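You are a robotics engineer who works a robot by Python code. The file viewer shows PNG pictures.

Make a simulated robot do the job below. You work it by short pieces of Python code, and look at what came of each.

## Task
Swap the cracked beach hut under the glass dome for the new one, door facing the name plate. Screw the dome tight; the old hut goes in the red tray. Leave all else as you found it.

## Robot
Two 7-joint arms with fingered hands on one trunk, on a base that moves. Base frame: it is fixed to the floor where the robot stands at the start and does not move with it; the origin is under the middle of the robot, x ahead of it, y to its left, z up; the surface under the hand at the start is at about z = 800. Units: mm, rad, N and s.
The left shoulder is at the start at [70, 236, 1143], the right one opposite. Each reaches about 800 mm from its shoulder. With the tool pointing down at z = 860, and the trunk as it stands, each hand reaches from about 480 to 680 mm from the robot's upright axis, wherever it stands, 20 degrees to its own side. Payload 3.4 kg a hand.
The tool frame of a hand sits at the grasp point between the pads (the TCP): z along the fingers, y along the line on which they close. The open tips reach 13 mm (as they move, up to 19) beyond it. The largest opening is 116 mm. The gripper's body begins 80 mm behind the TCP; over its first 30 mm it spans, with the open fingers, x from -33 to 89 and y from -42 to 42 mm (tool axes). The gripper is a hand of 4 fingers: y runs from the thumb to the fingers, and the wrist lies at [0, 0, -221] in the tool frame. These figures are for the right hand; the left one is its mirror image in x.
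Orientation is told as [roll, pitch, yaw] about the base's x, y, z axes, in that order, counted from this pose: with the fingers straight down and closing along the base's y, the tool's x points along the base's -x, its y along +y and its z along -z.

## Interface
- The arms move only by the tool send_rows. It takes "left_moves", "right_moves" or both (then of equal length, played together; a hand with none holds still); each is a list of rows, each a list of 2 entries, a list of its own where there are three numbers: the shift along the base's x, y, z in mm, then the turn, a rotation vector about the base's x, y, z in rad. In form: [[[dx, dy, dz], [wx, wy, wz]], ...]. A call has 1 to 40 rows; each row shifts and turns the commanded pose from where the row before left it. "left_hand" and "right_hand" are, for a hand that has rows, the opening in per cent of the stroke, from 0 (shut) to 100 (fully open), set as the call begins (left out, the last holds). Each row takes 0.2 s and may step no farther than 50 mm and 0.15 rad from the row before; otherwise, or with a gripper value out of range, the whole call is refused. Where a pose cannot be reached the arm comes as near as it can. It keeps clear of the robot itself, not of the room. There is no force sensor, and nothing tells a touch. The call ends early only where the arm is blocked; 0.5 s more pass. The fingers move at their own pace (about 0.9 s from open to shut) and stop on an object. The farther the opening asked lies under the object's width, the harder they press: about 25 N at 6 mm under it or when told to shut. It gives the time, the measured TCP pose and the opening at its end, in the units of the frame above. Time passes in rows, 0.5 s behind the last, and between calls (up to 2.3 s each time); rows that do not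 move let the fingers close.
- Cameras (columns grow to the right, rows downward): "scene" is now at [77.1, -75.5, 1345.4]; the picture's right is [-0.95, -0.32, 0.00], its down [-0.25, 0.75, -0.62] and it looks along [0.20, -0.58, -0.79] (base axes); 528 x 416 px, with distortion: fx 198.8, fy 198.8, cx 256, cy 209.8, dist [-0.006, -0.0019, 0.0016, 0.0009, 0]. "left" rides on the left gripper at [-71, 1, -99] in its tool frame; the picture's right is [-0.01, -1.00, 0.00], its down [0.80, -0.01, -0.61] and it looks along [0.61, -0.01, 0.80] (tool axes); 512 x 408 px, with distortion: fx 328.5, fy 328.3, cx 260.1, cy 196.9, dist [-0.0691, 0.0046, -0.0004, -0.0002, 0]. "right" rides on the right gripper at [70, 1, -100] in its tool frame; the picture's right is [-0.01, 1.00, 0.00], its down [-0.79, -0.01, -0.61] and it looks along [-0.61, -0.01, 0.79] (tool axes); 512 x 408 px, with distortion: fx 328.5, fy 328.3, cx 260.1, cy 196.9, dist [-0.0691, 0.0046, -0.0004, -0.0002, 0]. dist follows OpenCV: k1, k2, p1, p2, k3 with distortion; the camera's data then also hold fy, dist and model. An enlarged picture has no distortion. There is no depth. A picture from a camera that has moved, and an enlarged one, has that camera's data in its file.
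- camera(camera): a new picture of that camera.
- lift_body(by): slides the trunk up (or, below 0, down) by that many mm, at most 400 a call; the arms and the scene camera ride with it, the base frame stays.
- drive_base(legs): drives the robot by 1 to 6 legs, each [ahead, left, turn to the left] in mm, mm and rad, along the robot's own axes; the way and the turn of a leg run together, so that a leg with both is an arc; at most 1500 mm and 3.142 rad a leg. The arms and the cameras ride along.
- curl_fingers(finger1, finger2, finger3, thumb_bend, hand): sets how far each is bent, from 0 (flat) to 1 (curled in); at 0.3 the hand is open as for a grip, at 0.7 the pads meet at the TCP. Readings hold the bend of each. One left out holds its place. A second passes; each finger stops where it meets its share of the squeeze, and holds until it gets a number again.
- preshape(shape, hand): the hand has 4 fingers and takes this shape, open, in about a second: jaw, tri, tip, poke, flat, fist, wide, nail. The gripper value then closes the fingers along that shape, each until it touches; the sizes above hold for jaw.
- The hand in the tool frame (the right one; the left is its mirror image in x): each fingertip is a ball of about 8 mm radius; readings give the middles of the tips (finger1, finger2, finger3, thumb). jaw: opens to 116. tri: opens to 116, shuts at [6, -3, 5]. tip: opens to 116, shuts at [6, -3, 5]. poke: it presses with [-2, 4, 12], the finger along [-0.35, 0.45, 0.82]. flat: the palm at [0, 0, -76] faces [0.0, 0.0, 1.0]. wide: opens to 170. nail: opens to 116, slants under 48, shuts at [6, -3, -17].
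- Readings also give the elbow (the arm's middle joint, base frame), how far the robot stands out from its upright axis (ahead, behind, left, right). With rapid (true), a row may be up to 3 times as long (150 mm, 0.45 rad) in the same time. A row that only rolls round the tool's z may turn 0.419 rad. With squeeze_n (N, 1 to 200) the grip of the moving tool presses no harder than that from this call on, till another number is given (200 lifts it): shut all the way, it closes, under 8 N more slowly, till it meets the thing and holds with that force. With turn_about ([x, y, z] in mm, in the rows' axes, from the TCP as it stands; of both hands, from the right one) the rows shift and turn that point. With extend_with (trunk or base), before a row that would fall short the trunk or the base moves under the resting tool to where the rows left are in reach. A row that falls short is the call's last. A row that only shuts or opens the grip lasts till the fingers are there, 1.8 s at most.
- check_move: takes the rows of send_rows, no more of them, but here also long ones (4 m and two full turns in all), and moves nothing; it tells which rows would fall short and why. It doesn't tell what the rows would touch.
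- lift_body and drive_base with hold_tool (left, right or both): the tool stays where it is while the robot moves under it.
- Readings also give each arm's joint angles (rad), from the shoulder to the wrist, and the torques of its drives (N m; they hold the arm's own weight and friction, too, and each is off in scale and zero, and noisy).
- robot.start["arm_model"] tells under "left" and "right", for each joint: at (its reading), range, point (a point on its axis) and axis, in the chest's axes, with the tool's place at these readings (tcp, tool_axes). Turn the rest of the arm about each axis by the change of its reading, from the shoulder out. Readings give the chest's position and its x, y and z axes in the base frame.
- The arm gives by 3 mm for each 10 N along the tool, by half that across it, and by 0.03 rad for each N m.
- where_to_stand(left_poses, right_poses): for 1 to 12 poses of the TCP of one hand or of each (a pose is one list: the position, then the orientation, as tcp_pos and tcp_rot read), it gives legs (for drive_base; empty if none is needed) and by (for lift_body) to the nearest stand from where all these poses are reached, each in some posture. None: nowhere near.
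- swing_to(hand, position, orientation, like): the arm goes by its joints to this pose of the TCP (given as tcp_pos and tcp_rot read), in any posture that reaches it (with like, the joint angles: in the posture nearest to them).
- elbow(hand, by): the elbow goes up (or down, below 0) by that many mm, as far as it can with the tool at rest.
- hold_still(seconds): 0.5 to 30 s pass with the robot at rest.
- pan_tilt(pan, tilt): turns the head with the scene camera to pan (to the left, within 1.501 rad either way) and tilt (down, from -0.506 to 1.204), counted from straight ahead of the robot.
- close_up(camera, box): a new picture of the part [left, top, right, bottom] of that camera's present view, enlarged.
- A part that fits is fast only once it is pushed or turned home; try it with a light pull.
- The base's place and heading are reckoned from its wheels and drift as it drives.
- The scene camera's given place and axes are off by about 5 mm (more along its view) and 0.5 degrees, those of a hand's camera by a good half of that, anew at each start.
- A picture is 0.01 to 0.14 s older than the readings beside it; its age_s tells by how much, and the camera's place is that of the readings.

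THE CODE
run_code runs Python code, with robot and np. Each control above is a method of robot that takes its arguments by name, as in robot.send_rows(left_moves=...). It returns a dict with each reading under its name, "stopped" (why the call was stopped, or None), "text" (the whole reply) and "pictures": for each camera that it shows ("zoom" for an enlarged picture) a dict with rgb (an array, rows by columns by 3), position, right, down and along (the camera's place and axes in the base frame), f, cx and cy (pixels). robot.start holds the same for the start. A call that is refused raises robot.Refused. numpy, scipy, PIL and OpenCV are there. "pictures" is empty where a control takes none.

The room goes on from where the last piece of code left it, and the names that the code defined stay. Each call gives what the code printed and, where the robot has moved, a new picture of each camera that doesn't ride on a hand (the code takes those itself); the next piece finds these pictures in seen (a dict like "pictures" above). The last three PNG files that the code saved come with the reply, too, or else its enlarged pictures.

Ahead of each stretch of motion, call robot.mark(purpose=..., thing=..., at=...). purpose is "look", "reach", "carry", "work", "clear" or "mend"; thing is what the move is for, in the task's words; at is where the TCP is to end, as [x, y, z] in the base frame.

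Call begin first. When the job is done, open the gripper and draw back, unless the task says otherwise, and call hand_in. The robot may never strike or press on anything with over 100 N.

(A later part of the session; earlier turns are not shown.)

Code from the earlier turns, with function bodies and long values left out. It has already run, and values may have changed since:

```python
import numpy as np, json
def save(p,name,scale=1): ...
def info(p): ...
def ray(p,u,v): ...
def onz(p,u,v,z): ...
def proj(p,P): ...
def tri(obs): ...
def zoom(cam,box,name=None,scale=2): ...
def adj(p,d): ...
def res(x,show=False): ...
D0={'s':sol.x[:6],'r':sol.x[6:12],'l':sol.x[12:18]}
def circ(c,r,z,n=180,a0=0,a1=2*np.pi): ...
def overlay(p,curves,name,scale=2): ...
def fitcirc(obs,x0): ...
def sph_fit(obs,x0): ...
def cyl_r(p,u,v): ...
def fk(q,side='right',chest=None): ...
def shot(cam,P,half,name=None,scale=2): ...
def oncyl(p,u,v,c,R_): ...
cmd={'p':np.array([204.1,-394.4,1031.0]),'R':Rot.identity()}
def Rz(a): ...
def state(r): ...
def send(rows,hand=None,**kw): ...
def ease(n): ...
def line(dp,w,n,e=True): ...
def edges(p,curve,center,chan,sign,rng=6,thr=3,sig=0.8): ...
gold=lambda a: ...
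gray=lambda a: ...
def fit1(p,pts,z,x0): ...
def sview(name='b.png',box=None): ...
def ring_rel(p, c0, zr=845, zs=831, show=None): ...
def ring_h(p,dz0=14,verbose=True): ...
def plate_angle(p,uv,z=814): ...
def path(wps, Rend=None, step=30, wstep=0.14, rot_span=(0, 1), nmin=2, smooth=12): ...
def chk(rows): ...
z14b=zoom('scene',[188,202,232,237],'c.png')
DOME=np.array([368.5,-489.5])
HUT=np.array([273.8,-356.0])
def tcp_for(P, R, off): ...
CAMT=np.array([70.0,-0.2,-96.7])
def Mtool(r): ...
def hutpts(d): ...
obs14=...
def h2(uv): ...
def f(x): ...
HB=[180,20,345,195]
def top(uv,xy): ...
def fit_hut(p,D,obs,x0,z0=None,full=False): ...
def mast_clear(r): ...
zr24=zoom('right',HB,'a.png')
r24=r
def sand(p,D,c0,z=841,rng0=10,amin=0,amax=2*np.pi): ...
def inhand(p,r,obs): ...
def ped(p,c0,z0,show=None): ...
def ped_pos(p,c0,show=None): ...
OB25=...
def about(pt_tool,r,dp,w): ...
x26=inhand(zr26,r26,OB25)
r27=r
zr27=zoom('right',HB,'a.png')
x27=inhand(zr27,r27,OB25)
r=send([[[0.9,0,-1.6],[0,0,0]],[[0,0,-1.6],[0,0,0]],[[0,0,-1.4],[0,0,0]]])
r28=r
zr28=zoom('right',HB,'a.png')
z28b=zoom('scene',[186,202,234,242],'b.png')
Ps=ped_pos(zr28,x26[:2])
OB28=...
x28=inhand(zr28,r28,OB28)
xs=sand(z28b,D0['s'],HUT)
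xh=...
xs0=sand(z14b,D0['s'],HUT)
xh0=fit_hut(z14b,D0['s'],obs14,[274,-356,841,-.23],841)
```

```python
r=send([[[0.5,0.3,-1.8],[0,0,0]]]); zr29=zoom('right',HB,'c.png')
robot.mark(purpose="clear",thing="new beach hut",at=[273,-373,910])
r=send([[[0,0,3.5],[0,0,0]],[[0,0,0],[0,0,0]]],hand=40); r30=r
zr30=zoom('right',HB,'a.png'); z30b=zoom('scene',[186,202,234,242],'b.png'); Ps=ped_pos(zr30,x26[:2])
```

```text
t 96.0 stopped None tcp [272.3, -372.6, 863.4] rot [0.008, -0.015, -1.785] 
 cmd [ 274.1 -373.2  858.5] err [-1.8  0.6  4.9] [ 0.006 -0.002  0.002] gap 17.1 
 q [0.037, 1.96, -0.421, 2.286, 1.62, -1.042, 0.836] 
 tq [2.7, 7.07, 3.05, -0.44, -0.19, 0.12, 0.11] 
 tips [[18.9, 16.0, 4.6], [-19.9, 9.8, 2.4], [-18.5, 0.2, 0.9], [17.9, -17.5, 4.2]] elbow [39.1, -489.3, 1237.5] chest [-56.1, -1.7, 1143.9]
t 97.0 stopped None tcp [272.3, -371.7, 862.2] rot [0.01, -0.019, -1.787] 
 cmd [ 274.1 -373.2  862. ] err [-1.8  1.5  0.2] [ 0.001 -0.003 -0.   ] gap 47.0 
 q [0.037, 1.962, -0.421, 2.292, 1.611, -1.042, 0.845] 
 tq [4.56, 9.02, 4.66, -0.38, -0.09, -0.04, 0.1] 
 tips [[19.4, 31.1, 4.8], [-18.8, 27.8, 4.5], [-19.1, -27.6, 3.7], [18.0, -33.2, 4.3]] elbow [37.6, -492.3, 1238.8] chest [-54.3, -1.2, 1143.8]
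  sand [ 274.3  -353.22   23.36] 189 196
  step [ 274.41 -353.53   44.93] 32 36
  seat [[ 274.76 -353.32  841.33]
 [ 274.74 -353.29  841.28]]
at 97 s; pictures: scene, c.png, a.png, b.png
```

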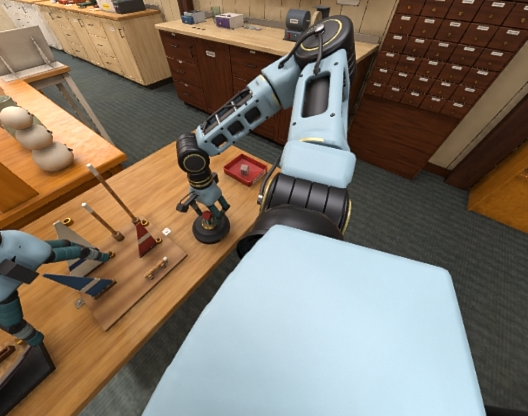

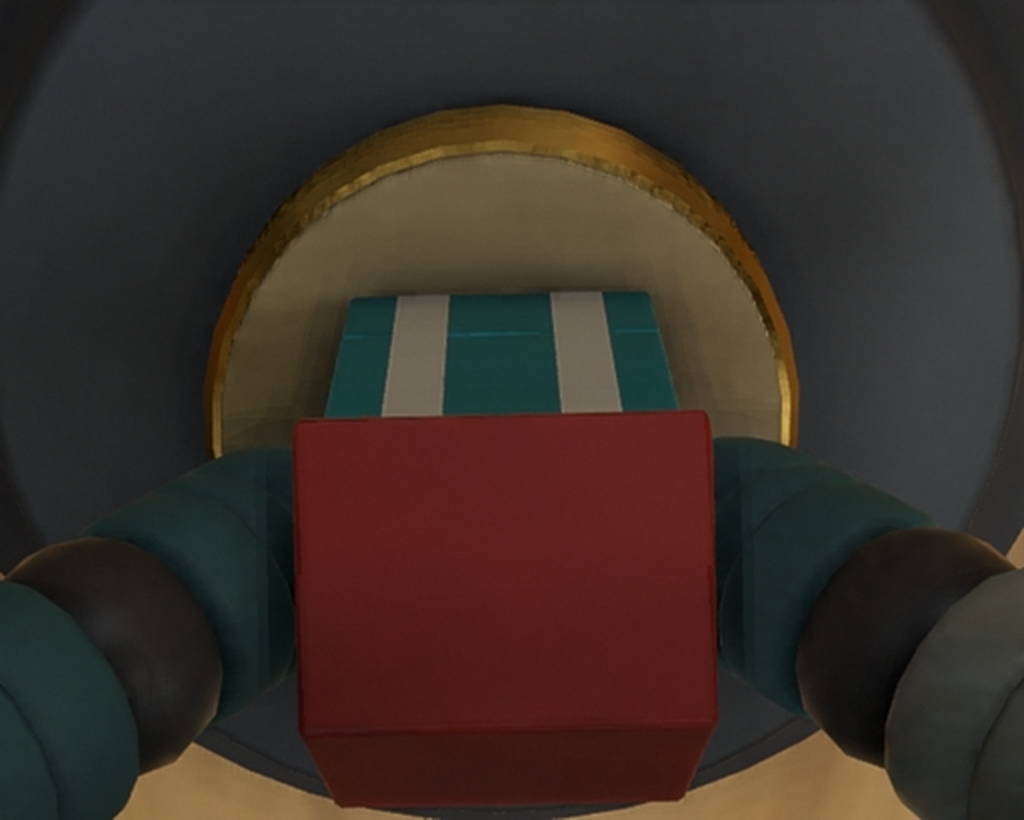

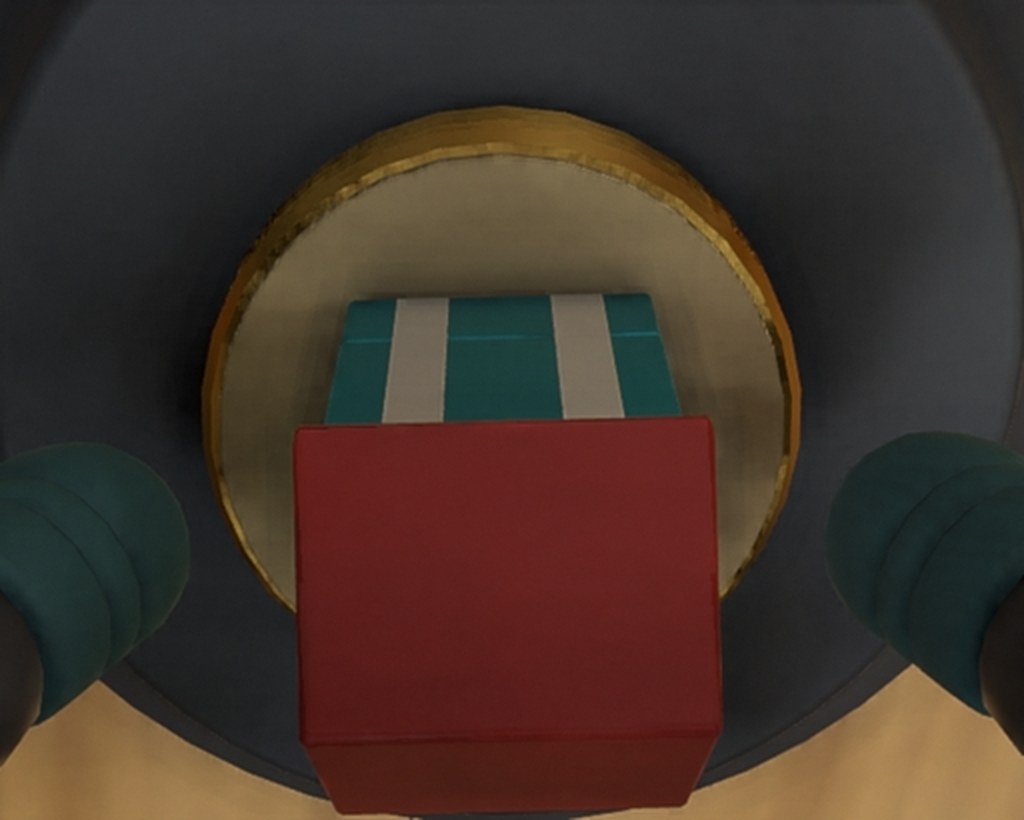

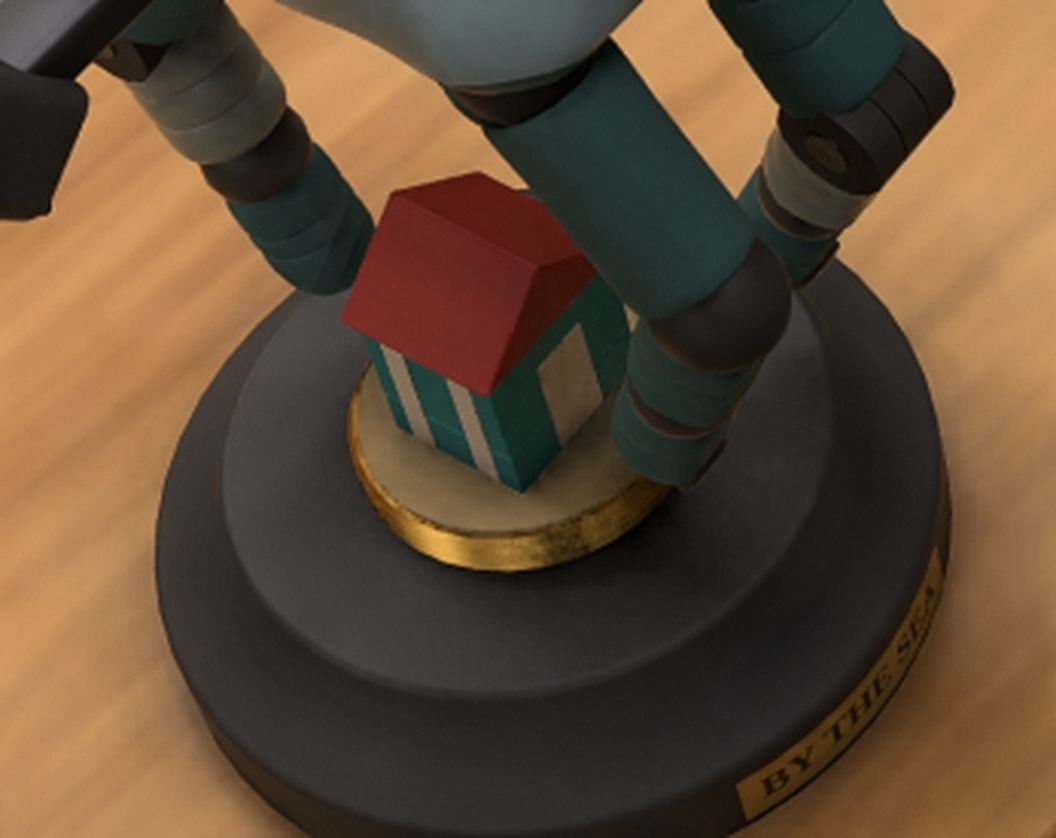

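```python
OB30={'ef+':(296,427),'eb+':(711,416),'rf':(302,746),'rb':(722,735),'ef-':(339,815),'eb-':(687,805),'bf+':(350,300),'bb+':(650,293)}
x30=inhand(zr30,r30,OB30); print(Ps-x30[:3])
# the dome on the table, seen after the drive
q=adj(zr24,D0['r']); x=np.r_[DOME,29.2]
for it in range(3):
    pts=edges(q,circ(x[:2],x[2],813,160),np.r_[x[:2],813],lambda a:a[...,1],-1,rng=[12,4,3][it],thr=6); x,f=fit1(q,pts,813,x)
M=Mtool(r24); T=q['position']-M@CAMT; print(x,(abs(f)<.2).sum(),T,r24['right_tcp_pos'],'dome in tcp frame',x[:2]-T[:2]+r24['right_tcp_pos'][:2])
```

```text
hut [ 274.37 -353.73  840.96] [-11.57   0.26   0.28] res 1.35
  in tool [18.62 -0.98 21.31] rel rot deg [1.35 0.85 0.82]
[[0.3822317  0.40797353 0.36323866]
 [0.36368798 0.44639016 0.31472053]]
[ 367.97474178 -487.06322687   29.27545789] 83 [ 416.64816696 -491.58521301  932.72474125] [420.1, -491.8, 931.6] dome in tcp frame [ 371.42657482 -487.27801386]
at 97 s; pictures: none, as the robot has not moved
```

```python
r=send(path([cmd['p']+[0,0,50],cmd['p']+[18,-22,68]],Rz(-1.62),step=32,rot_span=(0.55,1),smooth=7))
robot.mark(purpose="reach",thing="glass dome",at=[370,-488,845])
r=robot.preshape(shape="jaw",hand="right")
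z31b=zoom('scene',[186,202,234,242],'b.png')
rows=path([[370.3,-488.7,930],[370.3,-488.7,845]],Rz(-0.05),step=32,rot_span=(0,0.85),smooth=10); chk(rows)
print(np.round(cmd['p']+np.cumsum([a for a,b in rows],0),1))
```

```text
t 98.4 stopped None tcp [290.0, -393.3, 931.2] rot [0.001, 0.004, -1.626] 
 cmd [ 292.1 -395.2  930. ] err [-2.1  1.9  1.2] [ 0.004 -0.001 -0.006] gap 47.4 
 q [0.227, 2.03, -0.408, 2.197, 1.861, -1.19, 0.483] 
 tq [4.34, 8.22, 5.16, -1.6, -0.12, -0.07, 0.04] 
 tips [[19.4, 31.1, 4.8], [-18.9, 30.9, 5.4], [-19.4, -31.2, 4.2], [19.1, -32.2, 4.2]] elbow [14.9, -484.3, 1256.2] chest [-54.3, -1.2, 1143.8]
15 every row is in reach
[[ 293.8 -397.2  930. ]
 [ 298.5 -402.9  930. ]
 [ 305.9 -411.7  930. ]
 [ 315.4 -423.   930. ]
 [ 326.5 -436.3  930. ]
 [ 338.8 -451.1  930. ]
 [ 351.8 -466.6  930. ]
 [ 364.3 -481.6  928.8]
 [ 370.  -488.3  917.3]
 [ 370.3 -488.7  898.6]
 [ 370.3 -488.7  881.3]
 [ 370.3 -488.7  866.5]
 [ 370.3 -488.7  855.1]
 [ 370.3 -488.7  847.6]
 [ 370.3 -488.7  845. ]]
at 99 s; pictures: scene, b.png
```

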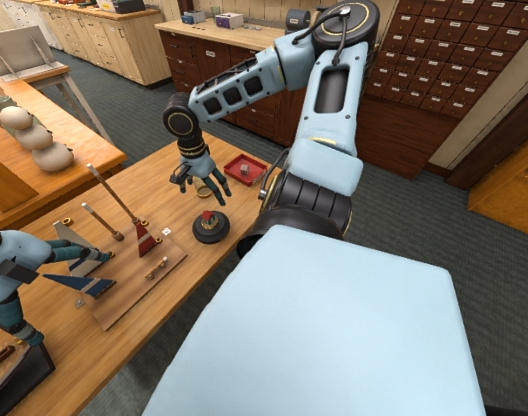

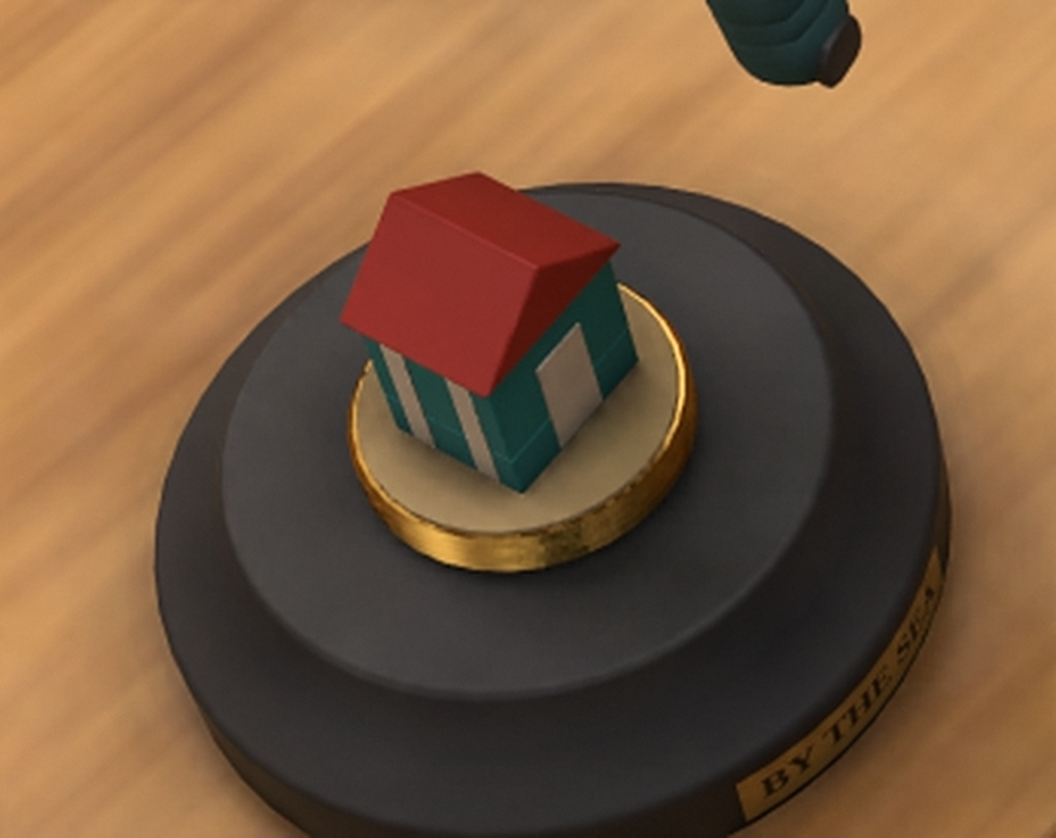

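```python
cmd['p']=cmd['p']+[-1.3,1.1,0.8]
rows=path([[370.0,-488.3,930],[370.0,-488.3,845]],Rz(-0.05),step=32,rot_span=(0,0.85),smooth=10)
r=send(rows,hand=68); r32=r
DB=[140,0,390,200]
def ring_tool(p,r,c0,z,name=None,chan=lambda a:a[...,1],thr=3):
    q=adj(p,D0['r']); x=np.r_[c0,29.3]
    for it in range(3):
        pts=edges(q,circ(x[:2],x[2],z,200),np.r_[x[:2],z],chan,-1,rng=[10,4,3][it],thr=thr); x,f=fit1(q,pts,z,x)
    o=np.array(q['position']); P=o+(np.r_[x[:2],z]-o)*29.3/x[2]; M=Mtool(r); T=o-M@CAMT
    print('ring',x.round(2),(abs(f)<.2).sum(),len(pts),'centre',P.round(2),'in tool',(M.T@(P-T)).round(2))
    if name: overlay(q,[circ(x[:2],x[2],z,120)],name)
    return P,M.T@(P-T)
zr32=zoom('right',DB); ring_tool(zr32,r32,[368.5,-488],813,'a.png')
```

```text
t 102.8 stopped None tcp [370.4, -490.1, 845.5] rot [0.005, 0.002, -0.055] 
 cmd [ 370.  -488.3  845. ] err [ 0.4 -1.8  0.5] [ 0.005  0.002 -0.005] gap 77.9 
 q [-0.684, 1.864, 0.248, 1.614, 1.805, -1.114, -1.388] 
 tq [7.38, 9.1, 5.59, -1.33, -0.03, 0.03, 0.11] 
 tips [[19.4, 47.1, 4.9], [-18.7, 48.1, 4.8], [-18.6, -47.6, 3.7], [18.8, -47.0, 4.5]] elbow [90.6, -492.5, 1196.6] chest [-53.7, -2.6, 1146.8]
ring [ 369.6  -490.06   28.87] 200 200 centre [ 370.61 -490.1   811.1 ] in tool [ 0.06 -0.04 33.35]
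at 103 s; pictures: scene, a.png
```

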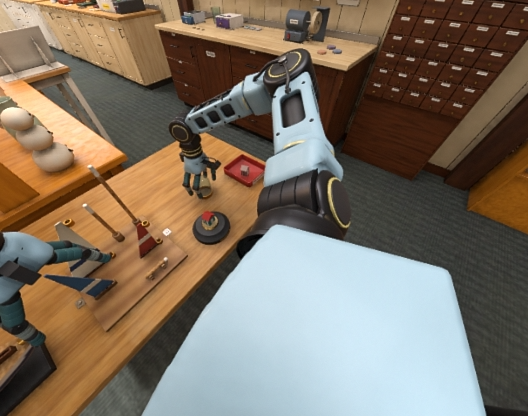

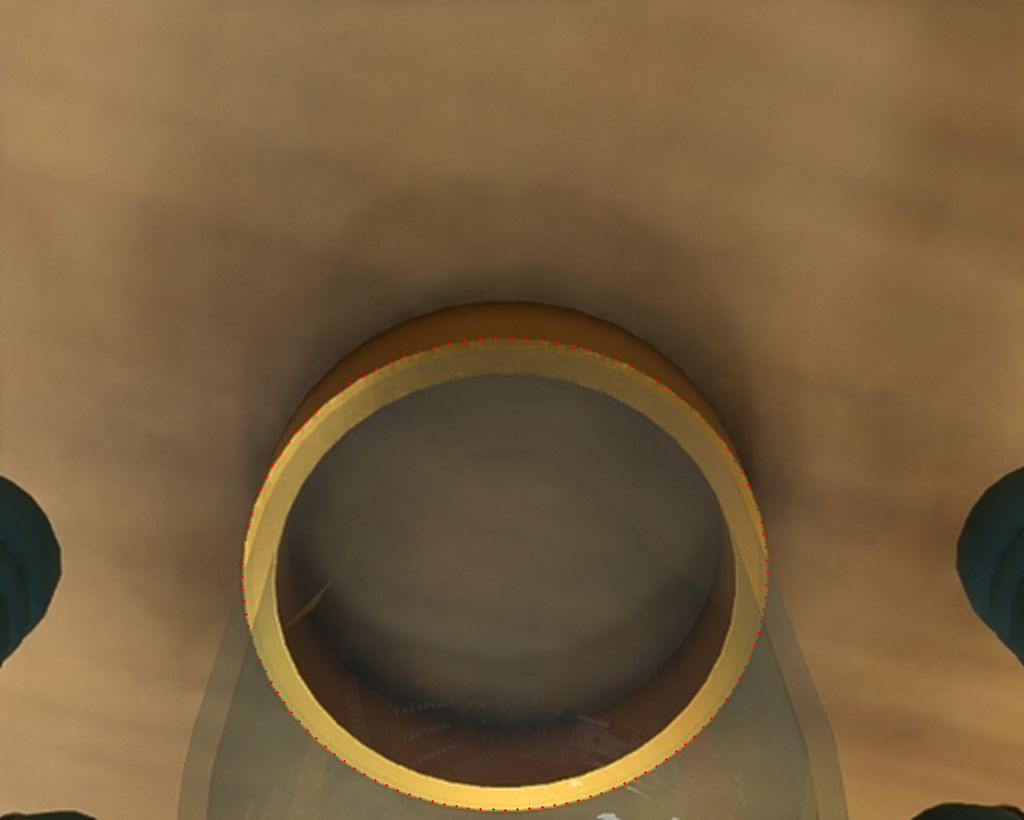

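```python
r=send([[[0,0,0],[0,0,0]]]*2,hand=0,squeeze_n=22)
robot.mark(purpose="carry",thing="glass dome",at=[275,-353.5,882])
rows=path([[366,-483,950],[285,-368,958],[275.0,-353.8,950],[275.0,-353.8,934]],Rz(0.3),step=30,rot_span=(0.15,0.85),smooth=9); chk(rows)
print(np.round(cmd['p']+np.cumsum([a for a,b in rows],0),1))
r=send(rows); r33=r
zr33=zoom('right',DB); P33=ring_tool(zr33,r33,[274.5,-353.5],902,'a.png',chan=gold,thr=6); z33s=zoom('scene',[170,180,246,241],'b.png')
```

```text
t 104.9 stopped None tcp [371.2, -488.4, 844.7] rot [0.005, 0.002, -0.055] 
 cmd [ 370.  -488.3  845. ] err [ 1.2 -0.1 -0.3] [ 0.005  0.002 -0.005] gap 39.7 
 q [-0.686, 1.864, 0.248, 1.614, 1.803, -1.114, -1.386] 
 tq [8.07, 8.58, 5.62, -1.07, -0.08, -0.02, 0.1] 
 tips [[19.0, 27.9, 4.6], [-18.6, 28.8, 3.7], [-18.9, -26.8, 3.5], [18.8, -24.7, 4.0]] elbow [90.6, -492.5, 1196.6] chest [-53.5, -2.8, 1146.8]
15 every row is in reach
[[ 369.9 -488.1  848.6]
 [ 369.5 -487.6  858.6]
 [ 368.9 -486.8  874.2]
 [ 368.1 -485.8  894.2]
 [ 367.2 -484.6  917.8]
 [ 365.5 -482.3  942.6]
 [ 353.7 -465.5  951.2]
 [ 337.6 -442.6  952.8]
 [ 321.7 -420.1  954.4]
 [ 306.7 -398.8  955.9]
 [ 293.2 -379.6  957.1]
 [ 282.1 -363.9  954.7]
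 [ 276.3 -355.7  946.2]
 [ 275.2 -354.   937.4]
 [ 275.  -353.8  934. ]]
t 108.4 stopped None tcp [274.9, -354.1, 934.1] rot [-0.001, 0.003, 0.303] 
 cmd [ 275.  -353.8  934. ] err [-0.1 -0.3  0.1] [-0.002  0.003  0.003] gap 39.4 
 q [-0.339, 1.299, 0.482, 2.325, 1.468, -1.841, -1.237] 
 tq [4.66, 7.81, 5.15, 0.93, -0.12, 0.01, 0.05] 
 tips [[19.0, 27.9, 4.6], [-18.6, 28.8, 3.7], [-18.3, -26.4, 3.7], [18.8, -24.7, 4.0]] elbow [21.1, -503.6, 1079.8] chest [-54.3, -1.4, 1143.3]
ring [ 273.   -353.4    28.99] 53 64 centre [ 273.7  -353.17  900.62] in tool [ 0.52  0.82 32.56]
at 108 s; pictures: scene, a.png, b.png
```

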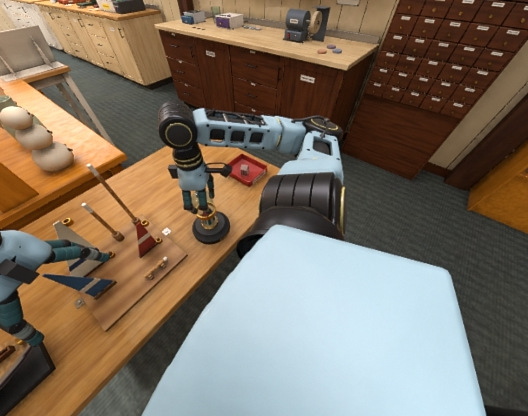

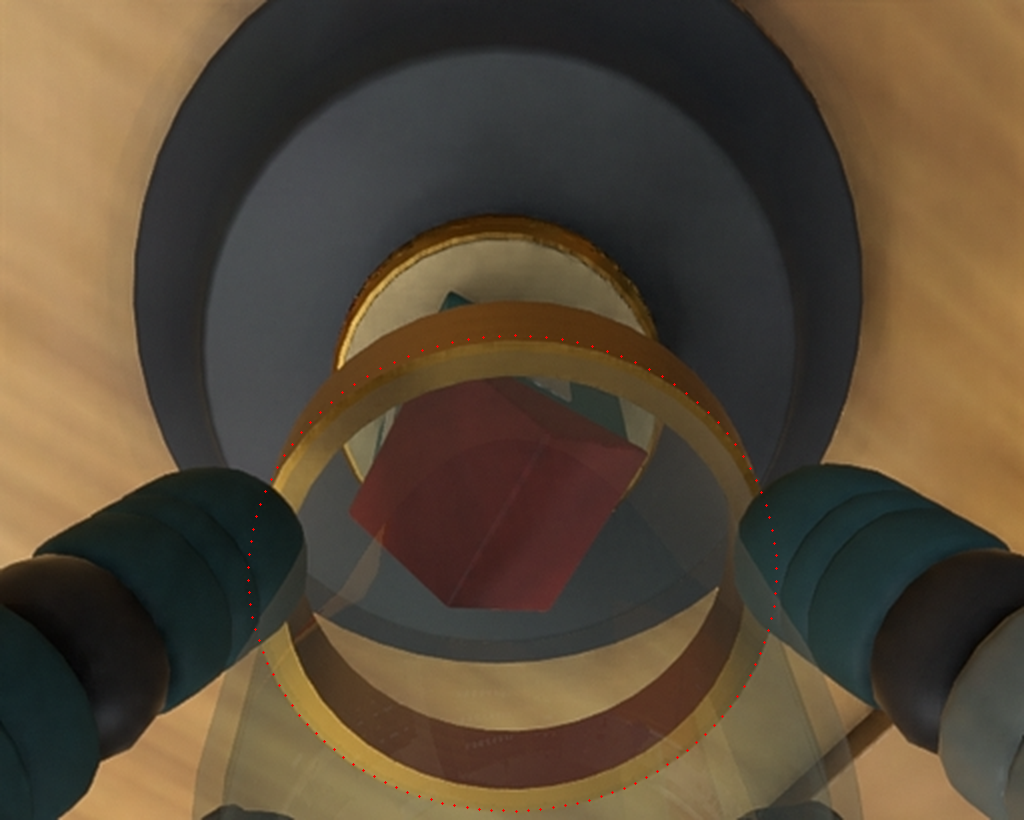

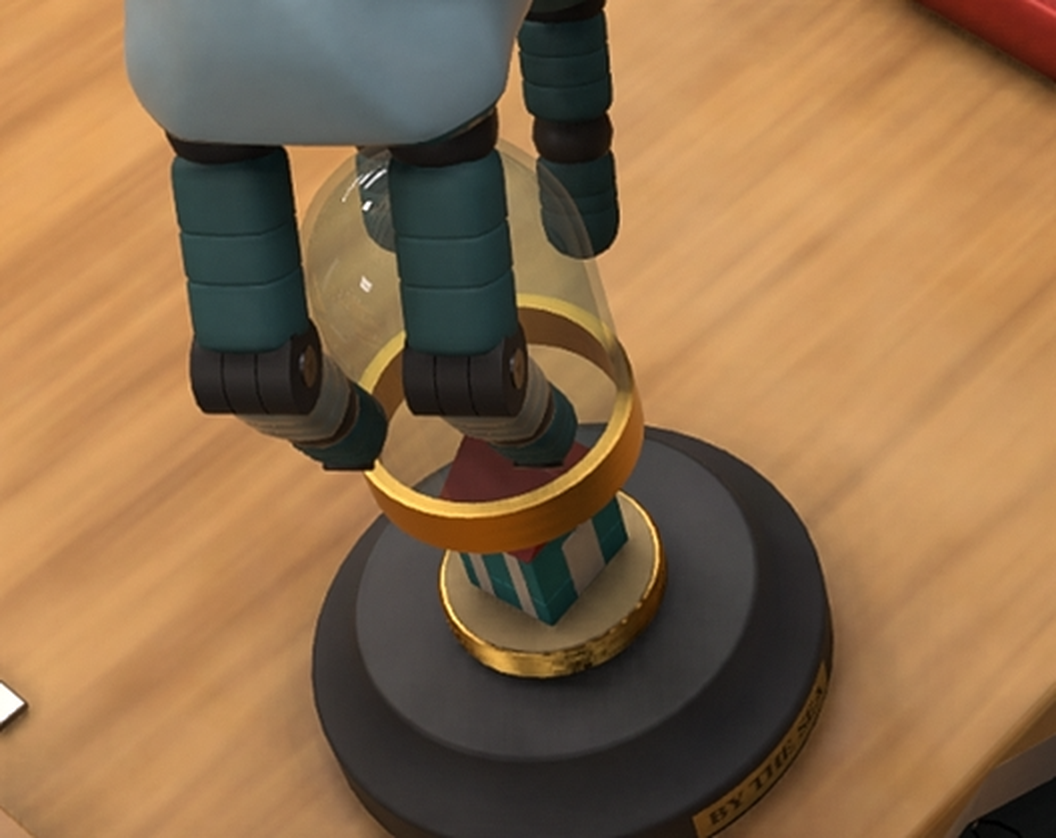

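```python
def step_c(p,c0,name=None):
    q=adj(p,D0['r']); x=np.r_[c0,45.1]; z=831
    for it in range(3):
        pts=edges(q,circ(x[:2],x[2],z,200),np.r_[x[:2],z],gray,-1,rng=[8,4,2.5][it],thr=1.2); x,f=fit1(q,pts,z,x)
    o=np.array(q['position']); P=o+(np.r_[x[:2],z]-o)*45.1/x[2]; print('step',x.round(2),(abs(f)<.2).sum(),len(pts),'centre',P.round(2))
    if name: overlay(q,[circ(x[:2],x[2],z,120)],name)
    return P
Pst=step_c(zr33,[274.5,-353.5]); print('step - ring',Pst-P33[0])
q=adj(z33s,D0['s']); y=np.r_[274.5,-355,29.4]
for it in range(3):
    pts=edges(q,circ(y[:2],y[2],901.5,200),np.r_[y[:2],901.5],lambda a:a[...,1]-a[...,2],-1,rng=[8,4,3][it],thr=8); y,g=fit1(q,pts,901.5,y)
print('scene ring',y,(abs(g)<.2).sum()); sand(z33s,D0['s'],HUT)
```

```text
step [ 273.83 -354.62   45.05] 104 179 centre [ 273.9 -354.6  830.8]
step - ring [  0.20151464  -1.43019882 -69.823967  ]
scene ring [ 274.79966389 -354.35684954   29.60897697] 94
sand [ 273.62 -355.98   23.63] 57 131
at 108 s; pictures: none, as the robot has not moved
```

```python
r=send(path([cmd['p']+[0,-1.4,-8],cmd['p']+[0,-1.4,-44]],step=14,smooth=2)); r34=r
zr34=zoom('right',DB); P34=ring_tool(zr34,r34,[274,-354.5],856.5,'a.png',chan=gold,thr=6); Pst=step_c(zr34,[274,-354.5]); print('step - ring',Pst-P34[0])
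z34s=zoom('scene',[170,192,246,253],'b.png'); ring_h(z34s,25.5)
```

```text
t 109.8 stopped None tcp [273.8, -355.5, 890.7] rot [0.001, 0.003, 0.303] 
 cmd [ 275.  -355.2  890. ] err [-1.2 -0.3  0.7] [0.    0.003 0.003] gap 39.4 
 q [-0.41, 1.248, 0.412, 2.316, 1.339, -1.758, -1.274] 
 tq [4.33, 7.55, 5.25, 1.53, -0.13, 0.03, 0.06] 
 tips [[19.0, 27.9, 4.6], [-18.6, 28.8, 3.7], [-18.3, -26.4, 3.7], [18.8, -24.7, 4.0]] elbow [10.8, -496.9, 1067.6] chest [-54.3, -1.5, 1143.3]
ring [ 275.57 -356.12   29.71] 117 130 centre [ 274.65 -356.42  858.3 ] in tool [-0.1   1.04 32.98]
step [ 275.29 -356.56   45.37] 89 122 centre [ 274.89 -356.69  831.94]
step - ring [  0.24064818  -0.2687896  -26.36425248]
step [ 274.88 -356.02   45.19] 85 ring [ 275.55 -356.81   29.82] 86 height over step 26.84 side 0.02
at 110 s; pictures: scene, a.png, b.png
```

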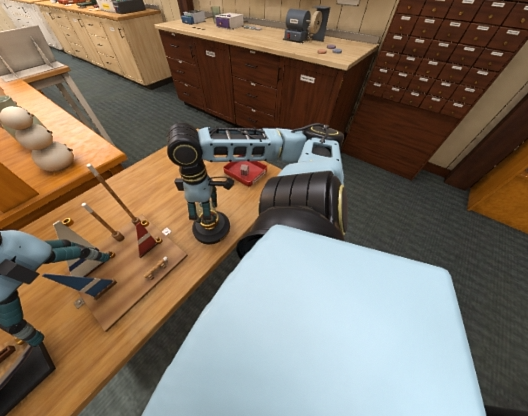

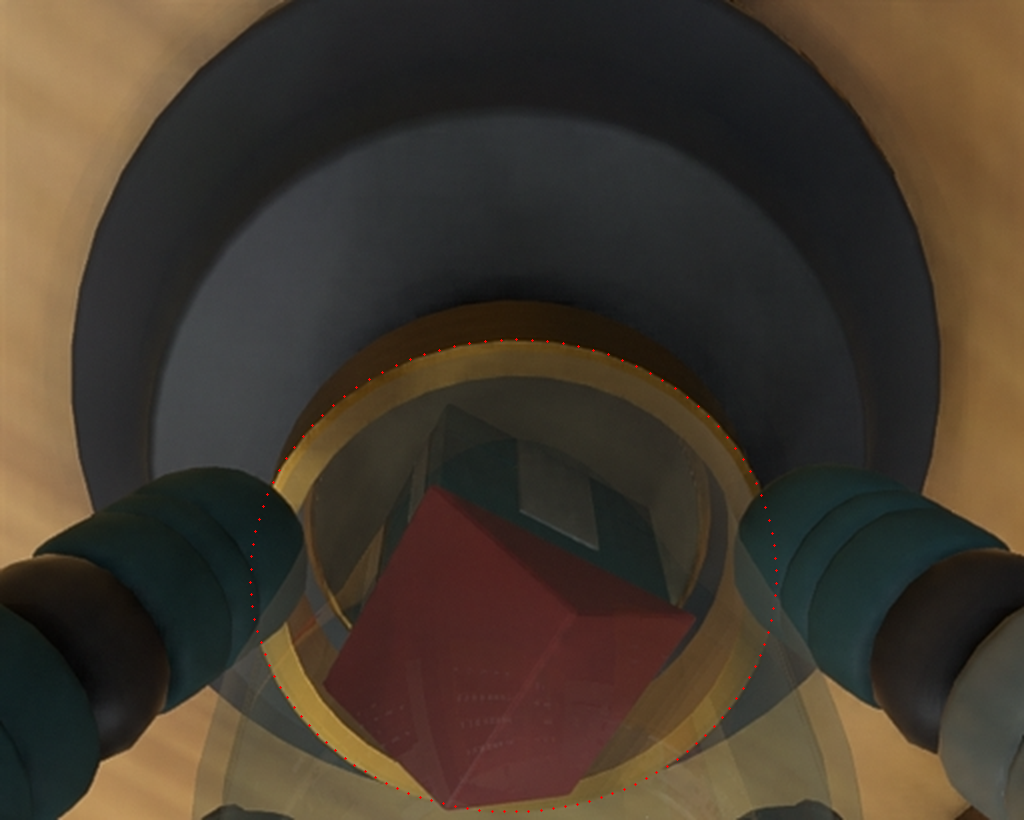

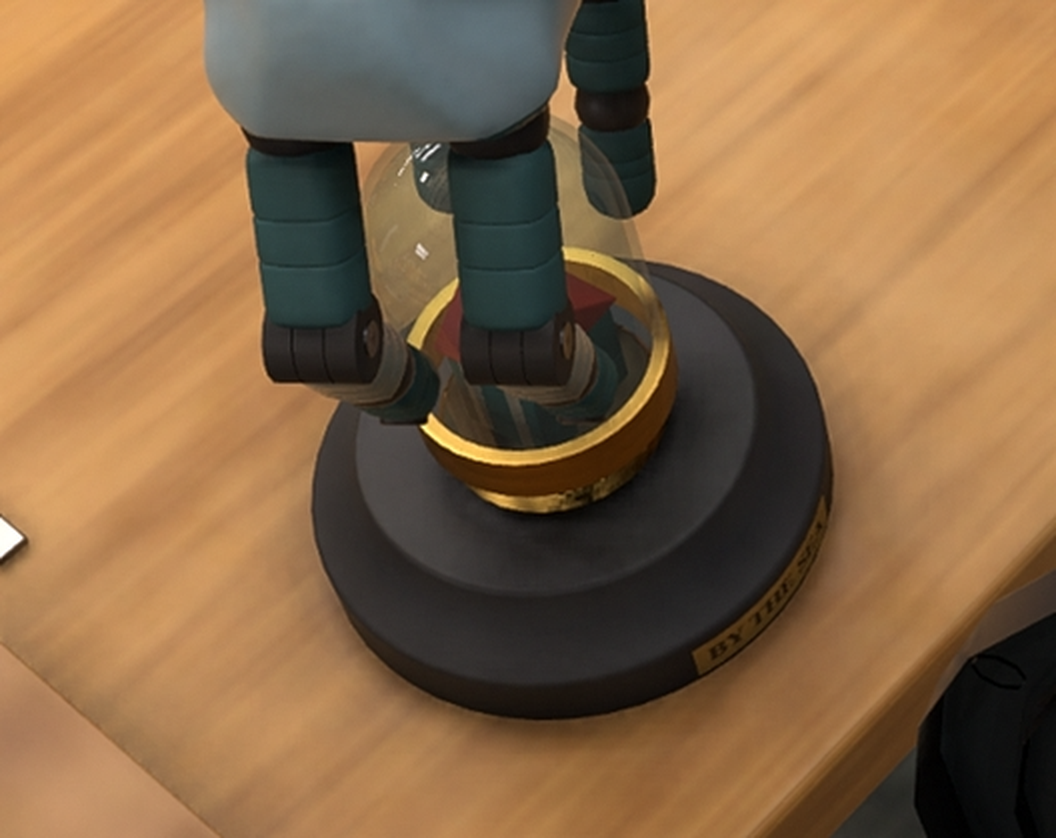

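```python
r=send([[[0.2,-0.2,-3.2],[0,0,0]],[[0,0,-2.6],[0,0,0]],[[0,0,-2.2],[0,0,0]],[[0,0,-1.6],[0,0,0]]]); r35=r
zr35=zoom('right',DB); P35=ring_tool(zr35,r35,[274,-355],850,'a.png',chan=gold,thr=6); Pst=step_c(zr35,[274,-355]); print('step - ring',Pst-P35[0])
z35s=zoom('scene',[170,192,246,253],'b.png'); ring_h(z35s,19)
```

```text
t 110.9 stopped None tcp [274.8, -356.4, 880.0] rot [0.001, 0.001, 0.303] 
 cmd [ 275.2 -355.4  880.4] err [-0.4 -1.  -0.4] [0.001 0.001 0.003] gap 39.3 
 q [-0.419, 1.244, 0.384, 2.307, 1.312, -1.73, -1.281] 
 tq [5.33, 8.32, 5.16, 1.41, -0.03, 0.41, 0.06] 
 tips [[19.0, 27.9, 4.6], [-18.6, 28.8, 3.7], [-18.6, -26.6, 4.2], [18.8, -24.7, 4.0]] elbow [8.1, -498.1, 1064.3] chest [-54.8, -2.0, 1143.6]
ring [ 276.11 -356.17   28.95] 116 122 centre [ 276.91 -355.91  848.44] in tool [ 0.17  1.17 32.57]
step [ 277.   -355.66   45.27] 75 89 centre [ 276.76 -355.75  831.55]
step - ring [ -0.15238157   0.15927671 -16.89523739]
step [ 274.68 -355.88   45.23] 97 ring [ 274.06 -355.17   29.44] 103 height over step 17.77 side 0.0
at 111 s; pictures: scene, a.png, b.png
```

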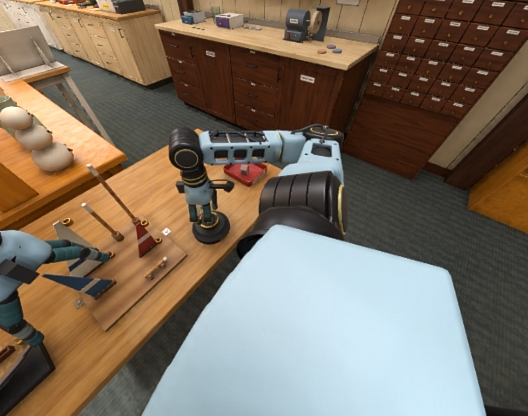

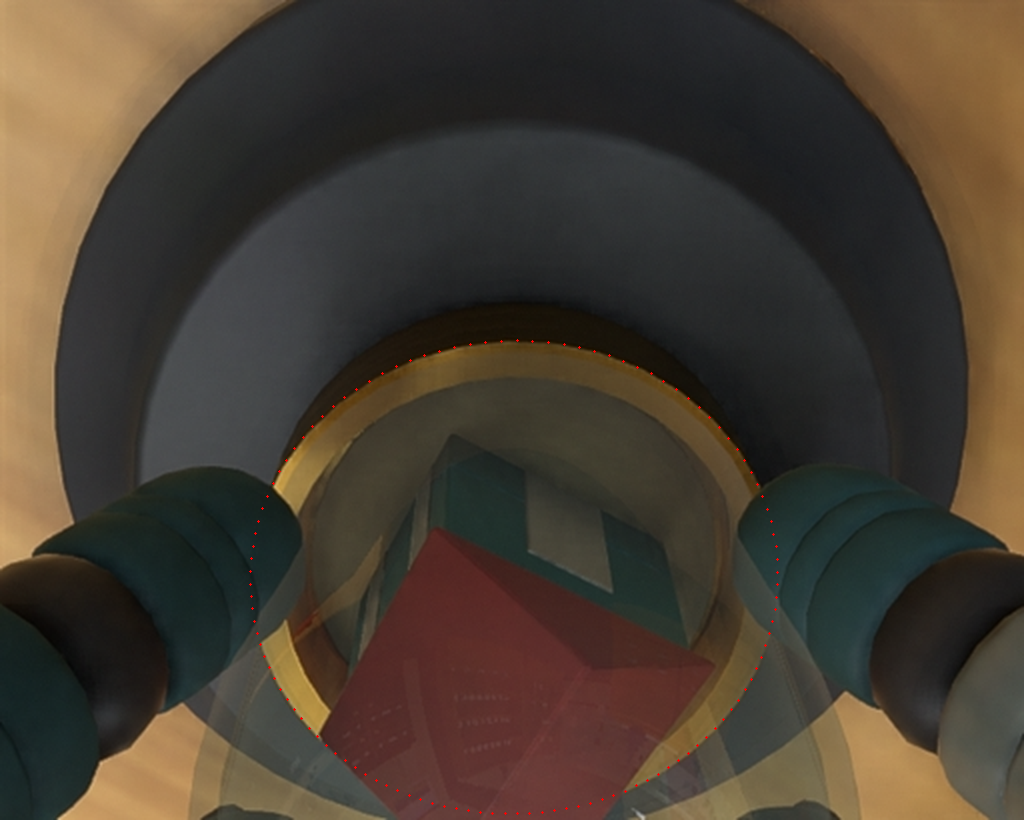

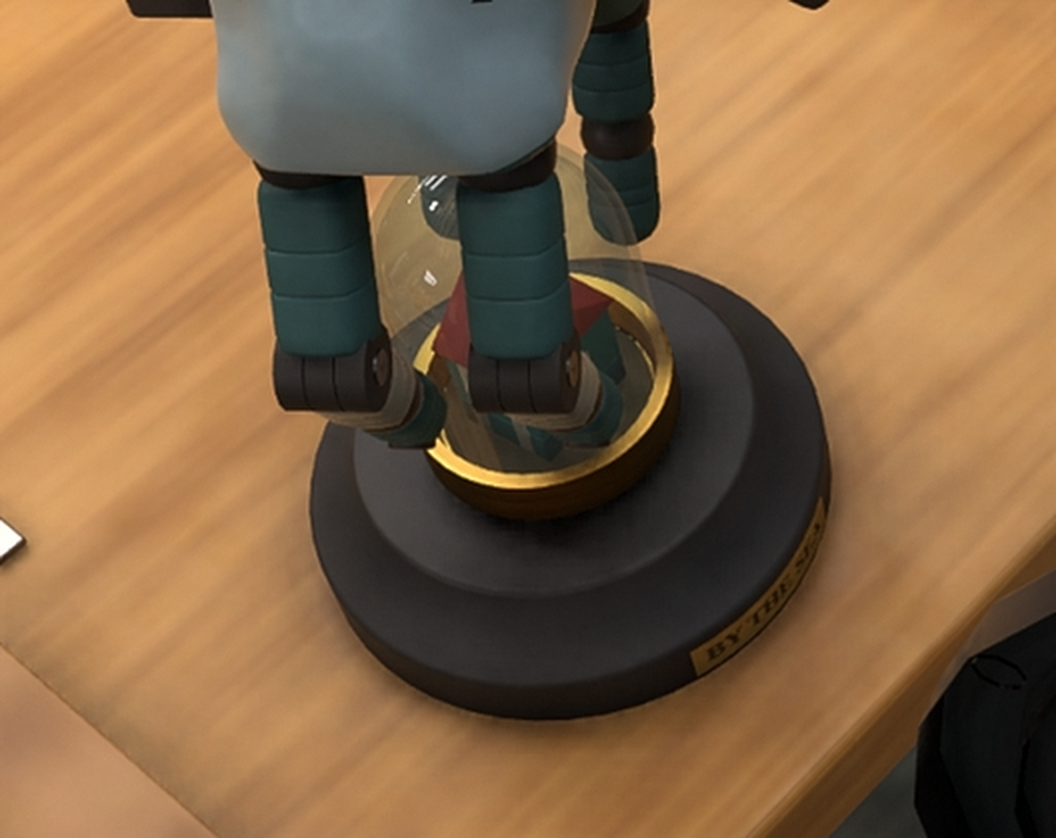

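```python
def screw(ang,dz,off,n=None,first=0):
    n=n or int(np.ceil(abs(ang)/0.148)); v=(cmd['R'].as_matrix()@np.diag([-1,1,-1]))@np.r_[off,0]; rows=[]
    for i in range(n):
        v2=Rz(ang/n).apply(v); d=v-v2; d[2]=dz/n+(first/2 if i<2 else 0); rows.append([d,[0,0,ang/n]]); v=v2
    return rows
robot.mark(purpose="work",thing="glass dome",at=[275,-355,876])
rows=screw(-4.05,-1.6,[0.1,1.1],first=-1.5); chk(rows)
r=send(rows); r36=r
zr36=zoom('right',DB); P36=ring_tool(zr36,r36,[274,-355],848,'a.png',chan=gold,thr=6); Pst=step_c(zr36,[274,-355]); print('step - ring',Pst-P36[0])
z36s=zoom('scene',[170,192,246,253],'b.png'); ring_h(z36s,17)
```

```text
28 every row is in reach
t 117.3 stopped None tcp [276.3, -353.9, 879.6] rot [0.006, 0.002, 2.532] 
 cmd [ 275.3 -353.4  877.3] err [ 1.  -0.5  2.3] [-0.006  0.002 -0.001] gap 39.3 
 q [-0.309, 1.155, 0.304, 2.307, 1.244, -1.812, 2.754] 
 tq [3.23, 6.49, 2.91, 1.92, 0.6, 0.01, 0.16] 
 tips [[18.6, 26.8, 3.9], [-18.6, 28.8, 3.7], [-18.9, -26.7, 4.5], [18.8, -24.7, 4.0]] elbow [11.3, -487.2, 1038.2] chest [-54.7, -2.6, 1145.3]
ring [ 275.9  -354.06   29.02] 87 91 centre [ 275.35 -353.7   846.77] in tool [ 0.24  0.97 32.58]
step [ 276.13 -353.68   45.04] 89 108 centre [ 276.04 -353.62  830.79]
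step - ring [  0.69354375   0.07244186 -15.98076374]
step [ 274.72 -355.74   45.25] 82 ring [ 274.53 -355.48   29.47] 77 height over step 16.57 side 0.02
at 117 s; pictures: scene, a.png, b.png
```

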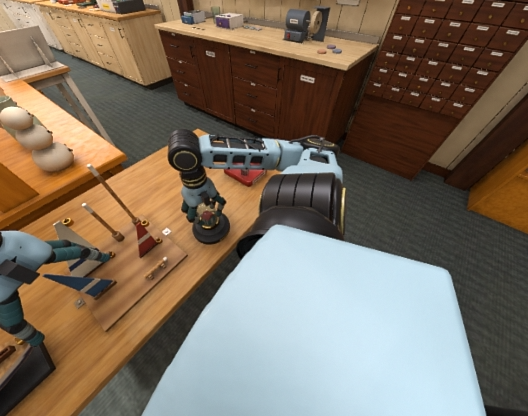

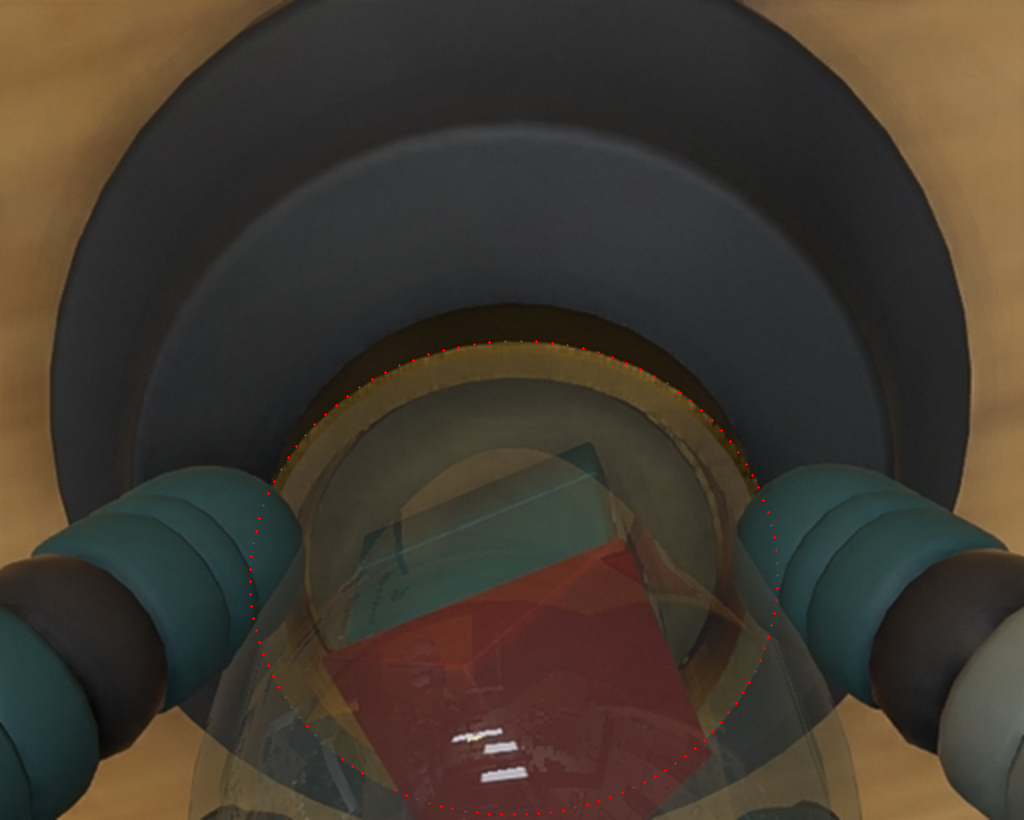

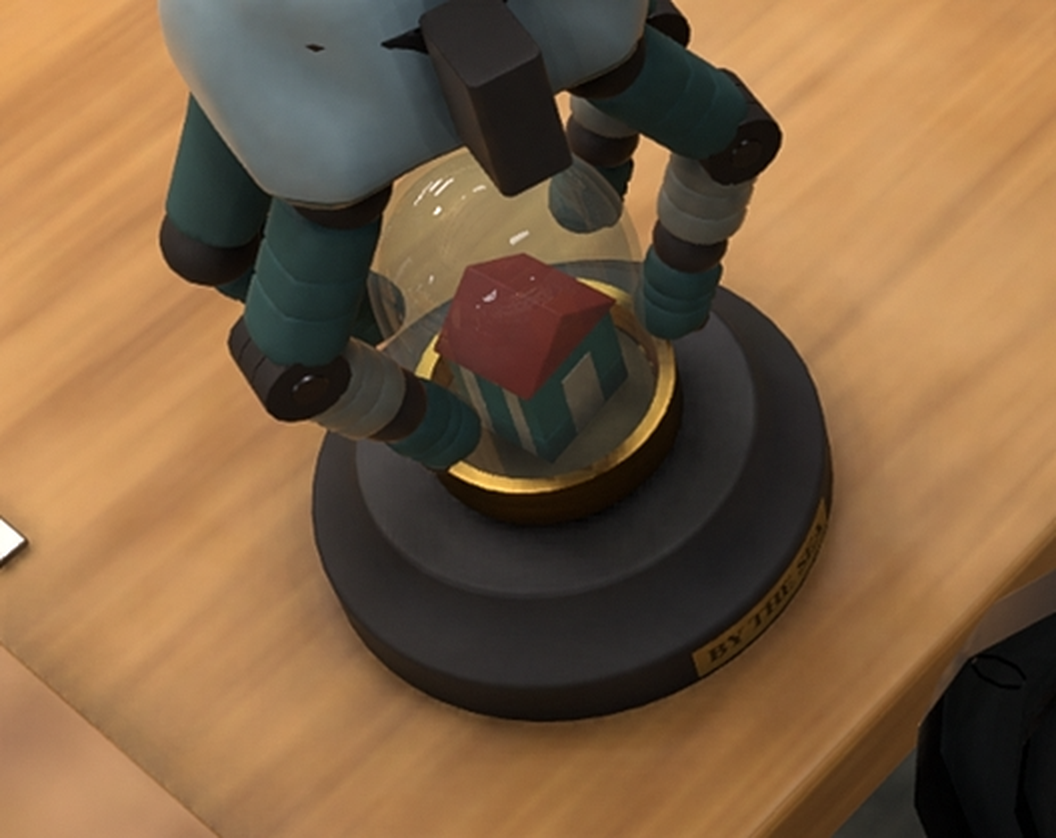

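```python
r=send([[[-0.4,-0.6,1.2],[0,0,0]]],hand=56)
r=send(line([0,0,0],[0,0,5.56],14,False)); r37=r
zr37=zoom('right',DB); P37=ring_tool(zr37,r37,[275,-354.5],847.5,'a.png',chan=gold,thr=6)
```

```text
t 118.3 stopped None tcp [274.8, -354.0, 878.3] rot [0.004, 0.0, 2.532] 
 cmd [ 274.9 -354.   878.5] err [-0.1  0.  -0.2] [-0.003  0.002 -0.001] gap 64.7 
 q [-0.318, 1.148, 0.309, 2.309, 1.241, -1.813, 2.751] 
 tq [5.06, 8.52, 4.95, 1.58, -0.04, -0.03, 0.04] 
 tips [[19.1, 42.1, 4.9], [-18.6, 40.6, 4.4], [-18.8, -39.7, 3.7], [17.9, -41.0, 4.1]] elbow [10.8, -489.2, 1038.3] chest [-54.7, -2.3, 1145.2]
t 121.8 stopped None tcp [274.8, -355.0, 878.6] rot [0.002, -0.001, 1.805] 
 cmd [ 274.9 -354.   878.5] err [-0.1 -1.   0.1] [ 0.001  0.002 -0.005] gap 64.7 
 q [-0.595, 1.346, 0.494, 2.307, 1.358, -1.614, -2.758] 
 tq [4.03, 6.79, 5.33, 1.33, -0.13, -0.02, 0.07] 
 tips [[19.8, 41.2, 4.8], [-18.6, 40.6, 4.4], [-18.8, -40.9, 4.1], [17.9, -41.0, 4.1]] elbow [9.7, -507.7, 1096.0] chest [-54.8, -1.9, 1149.2]
ring [ 276.45 -354.01   29.13] 108 113 centre [ 276.36 -353.63  846.77] in tool [ 1.32 -0.36 31.49]
at 122 s; pictures: scene, a.png
```

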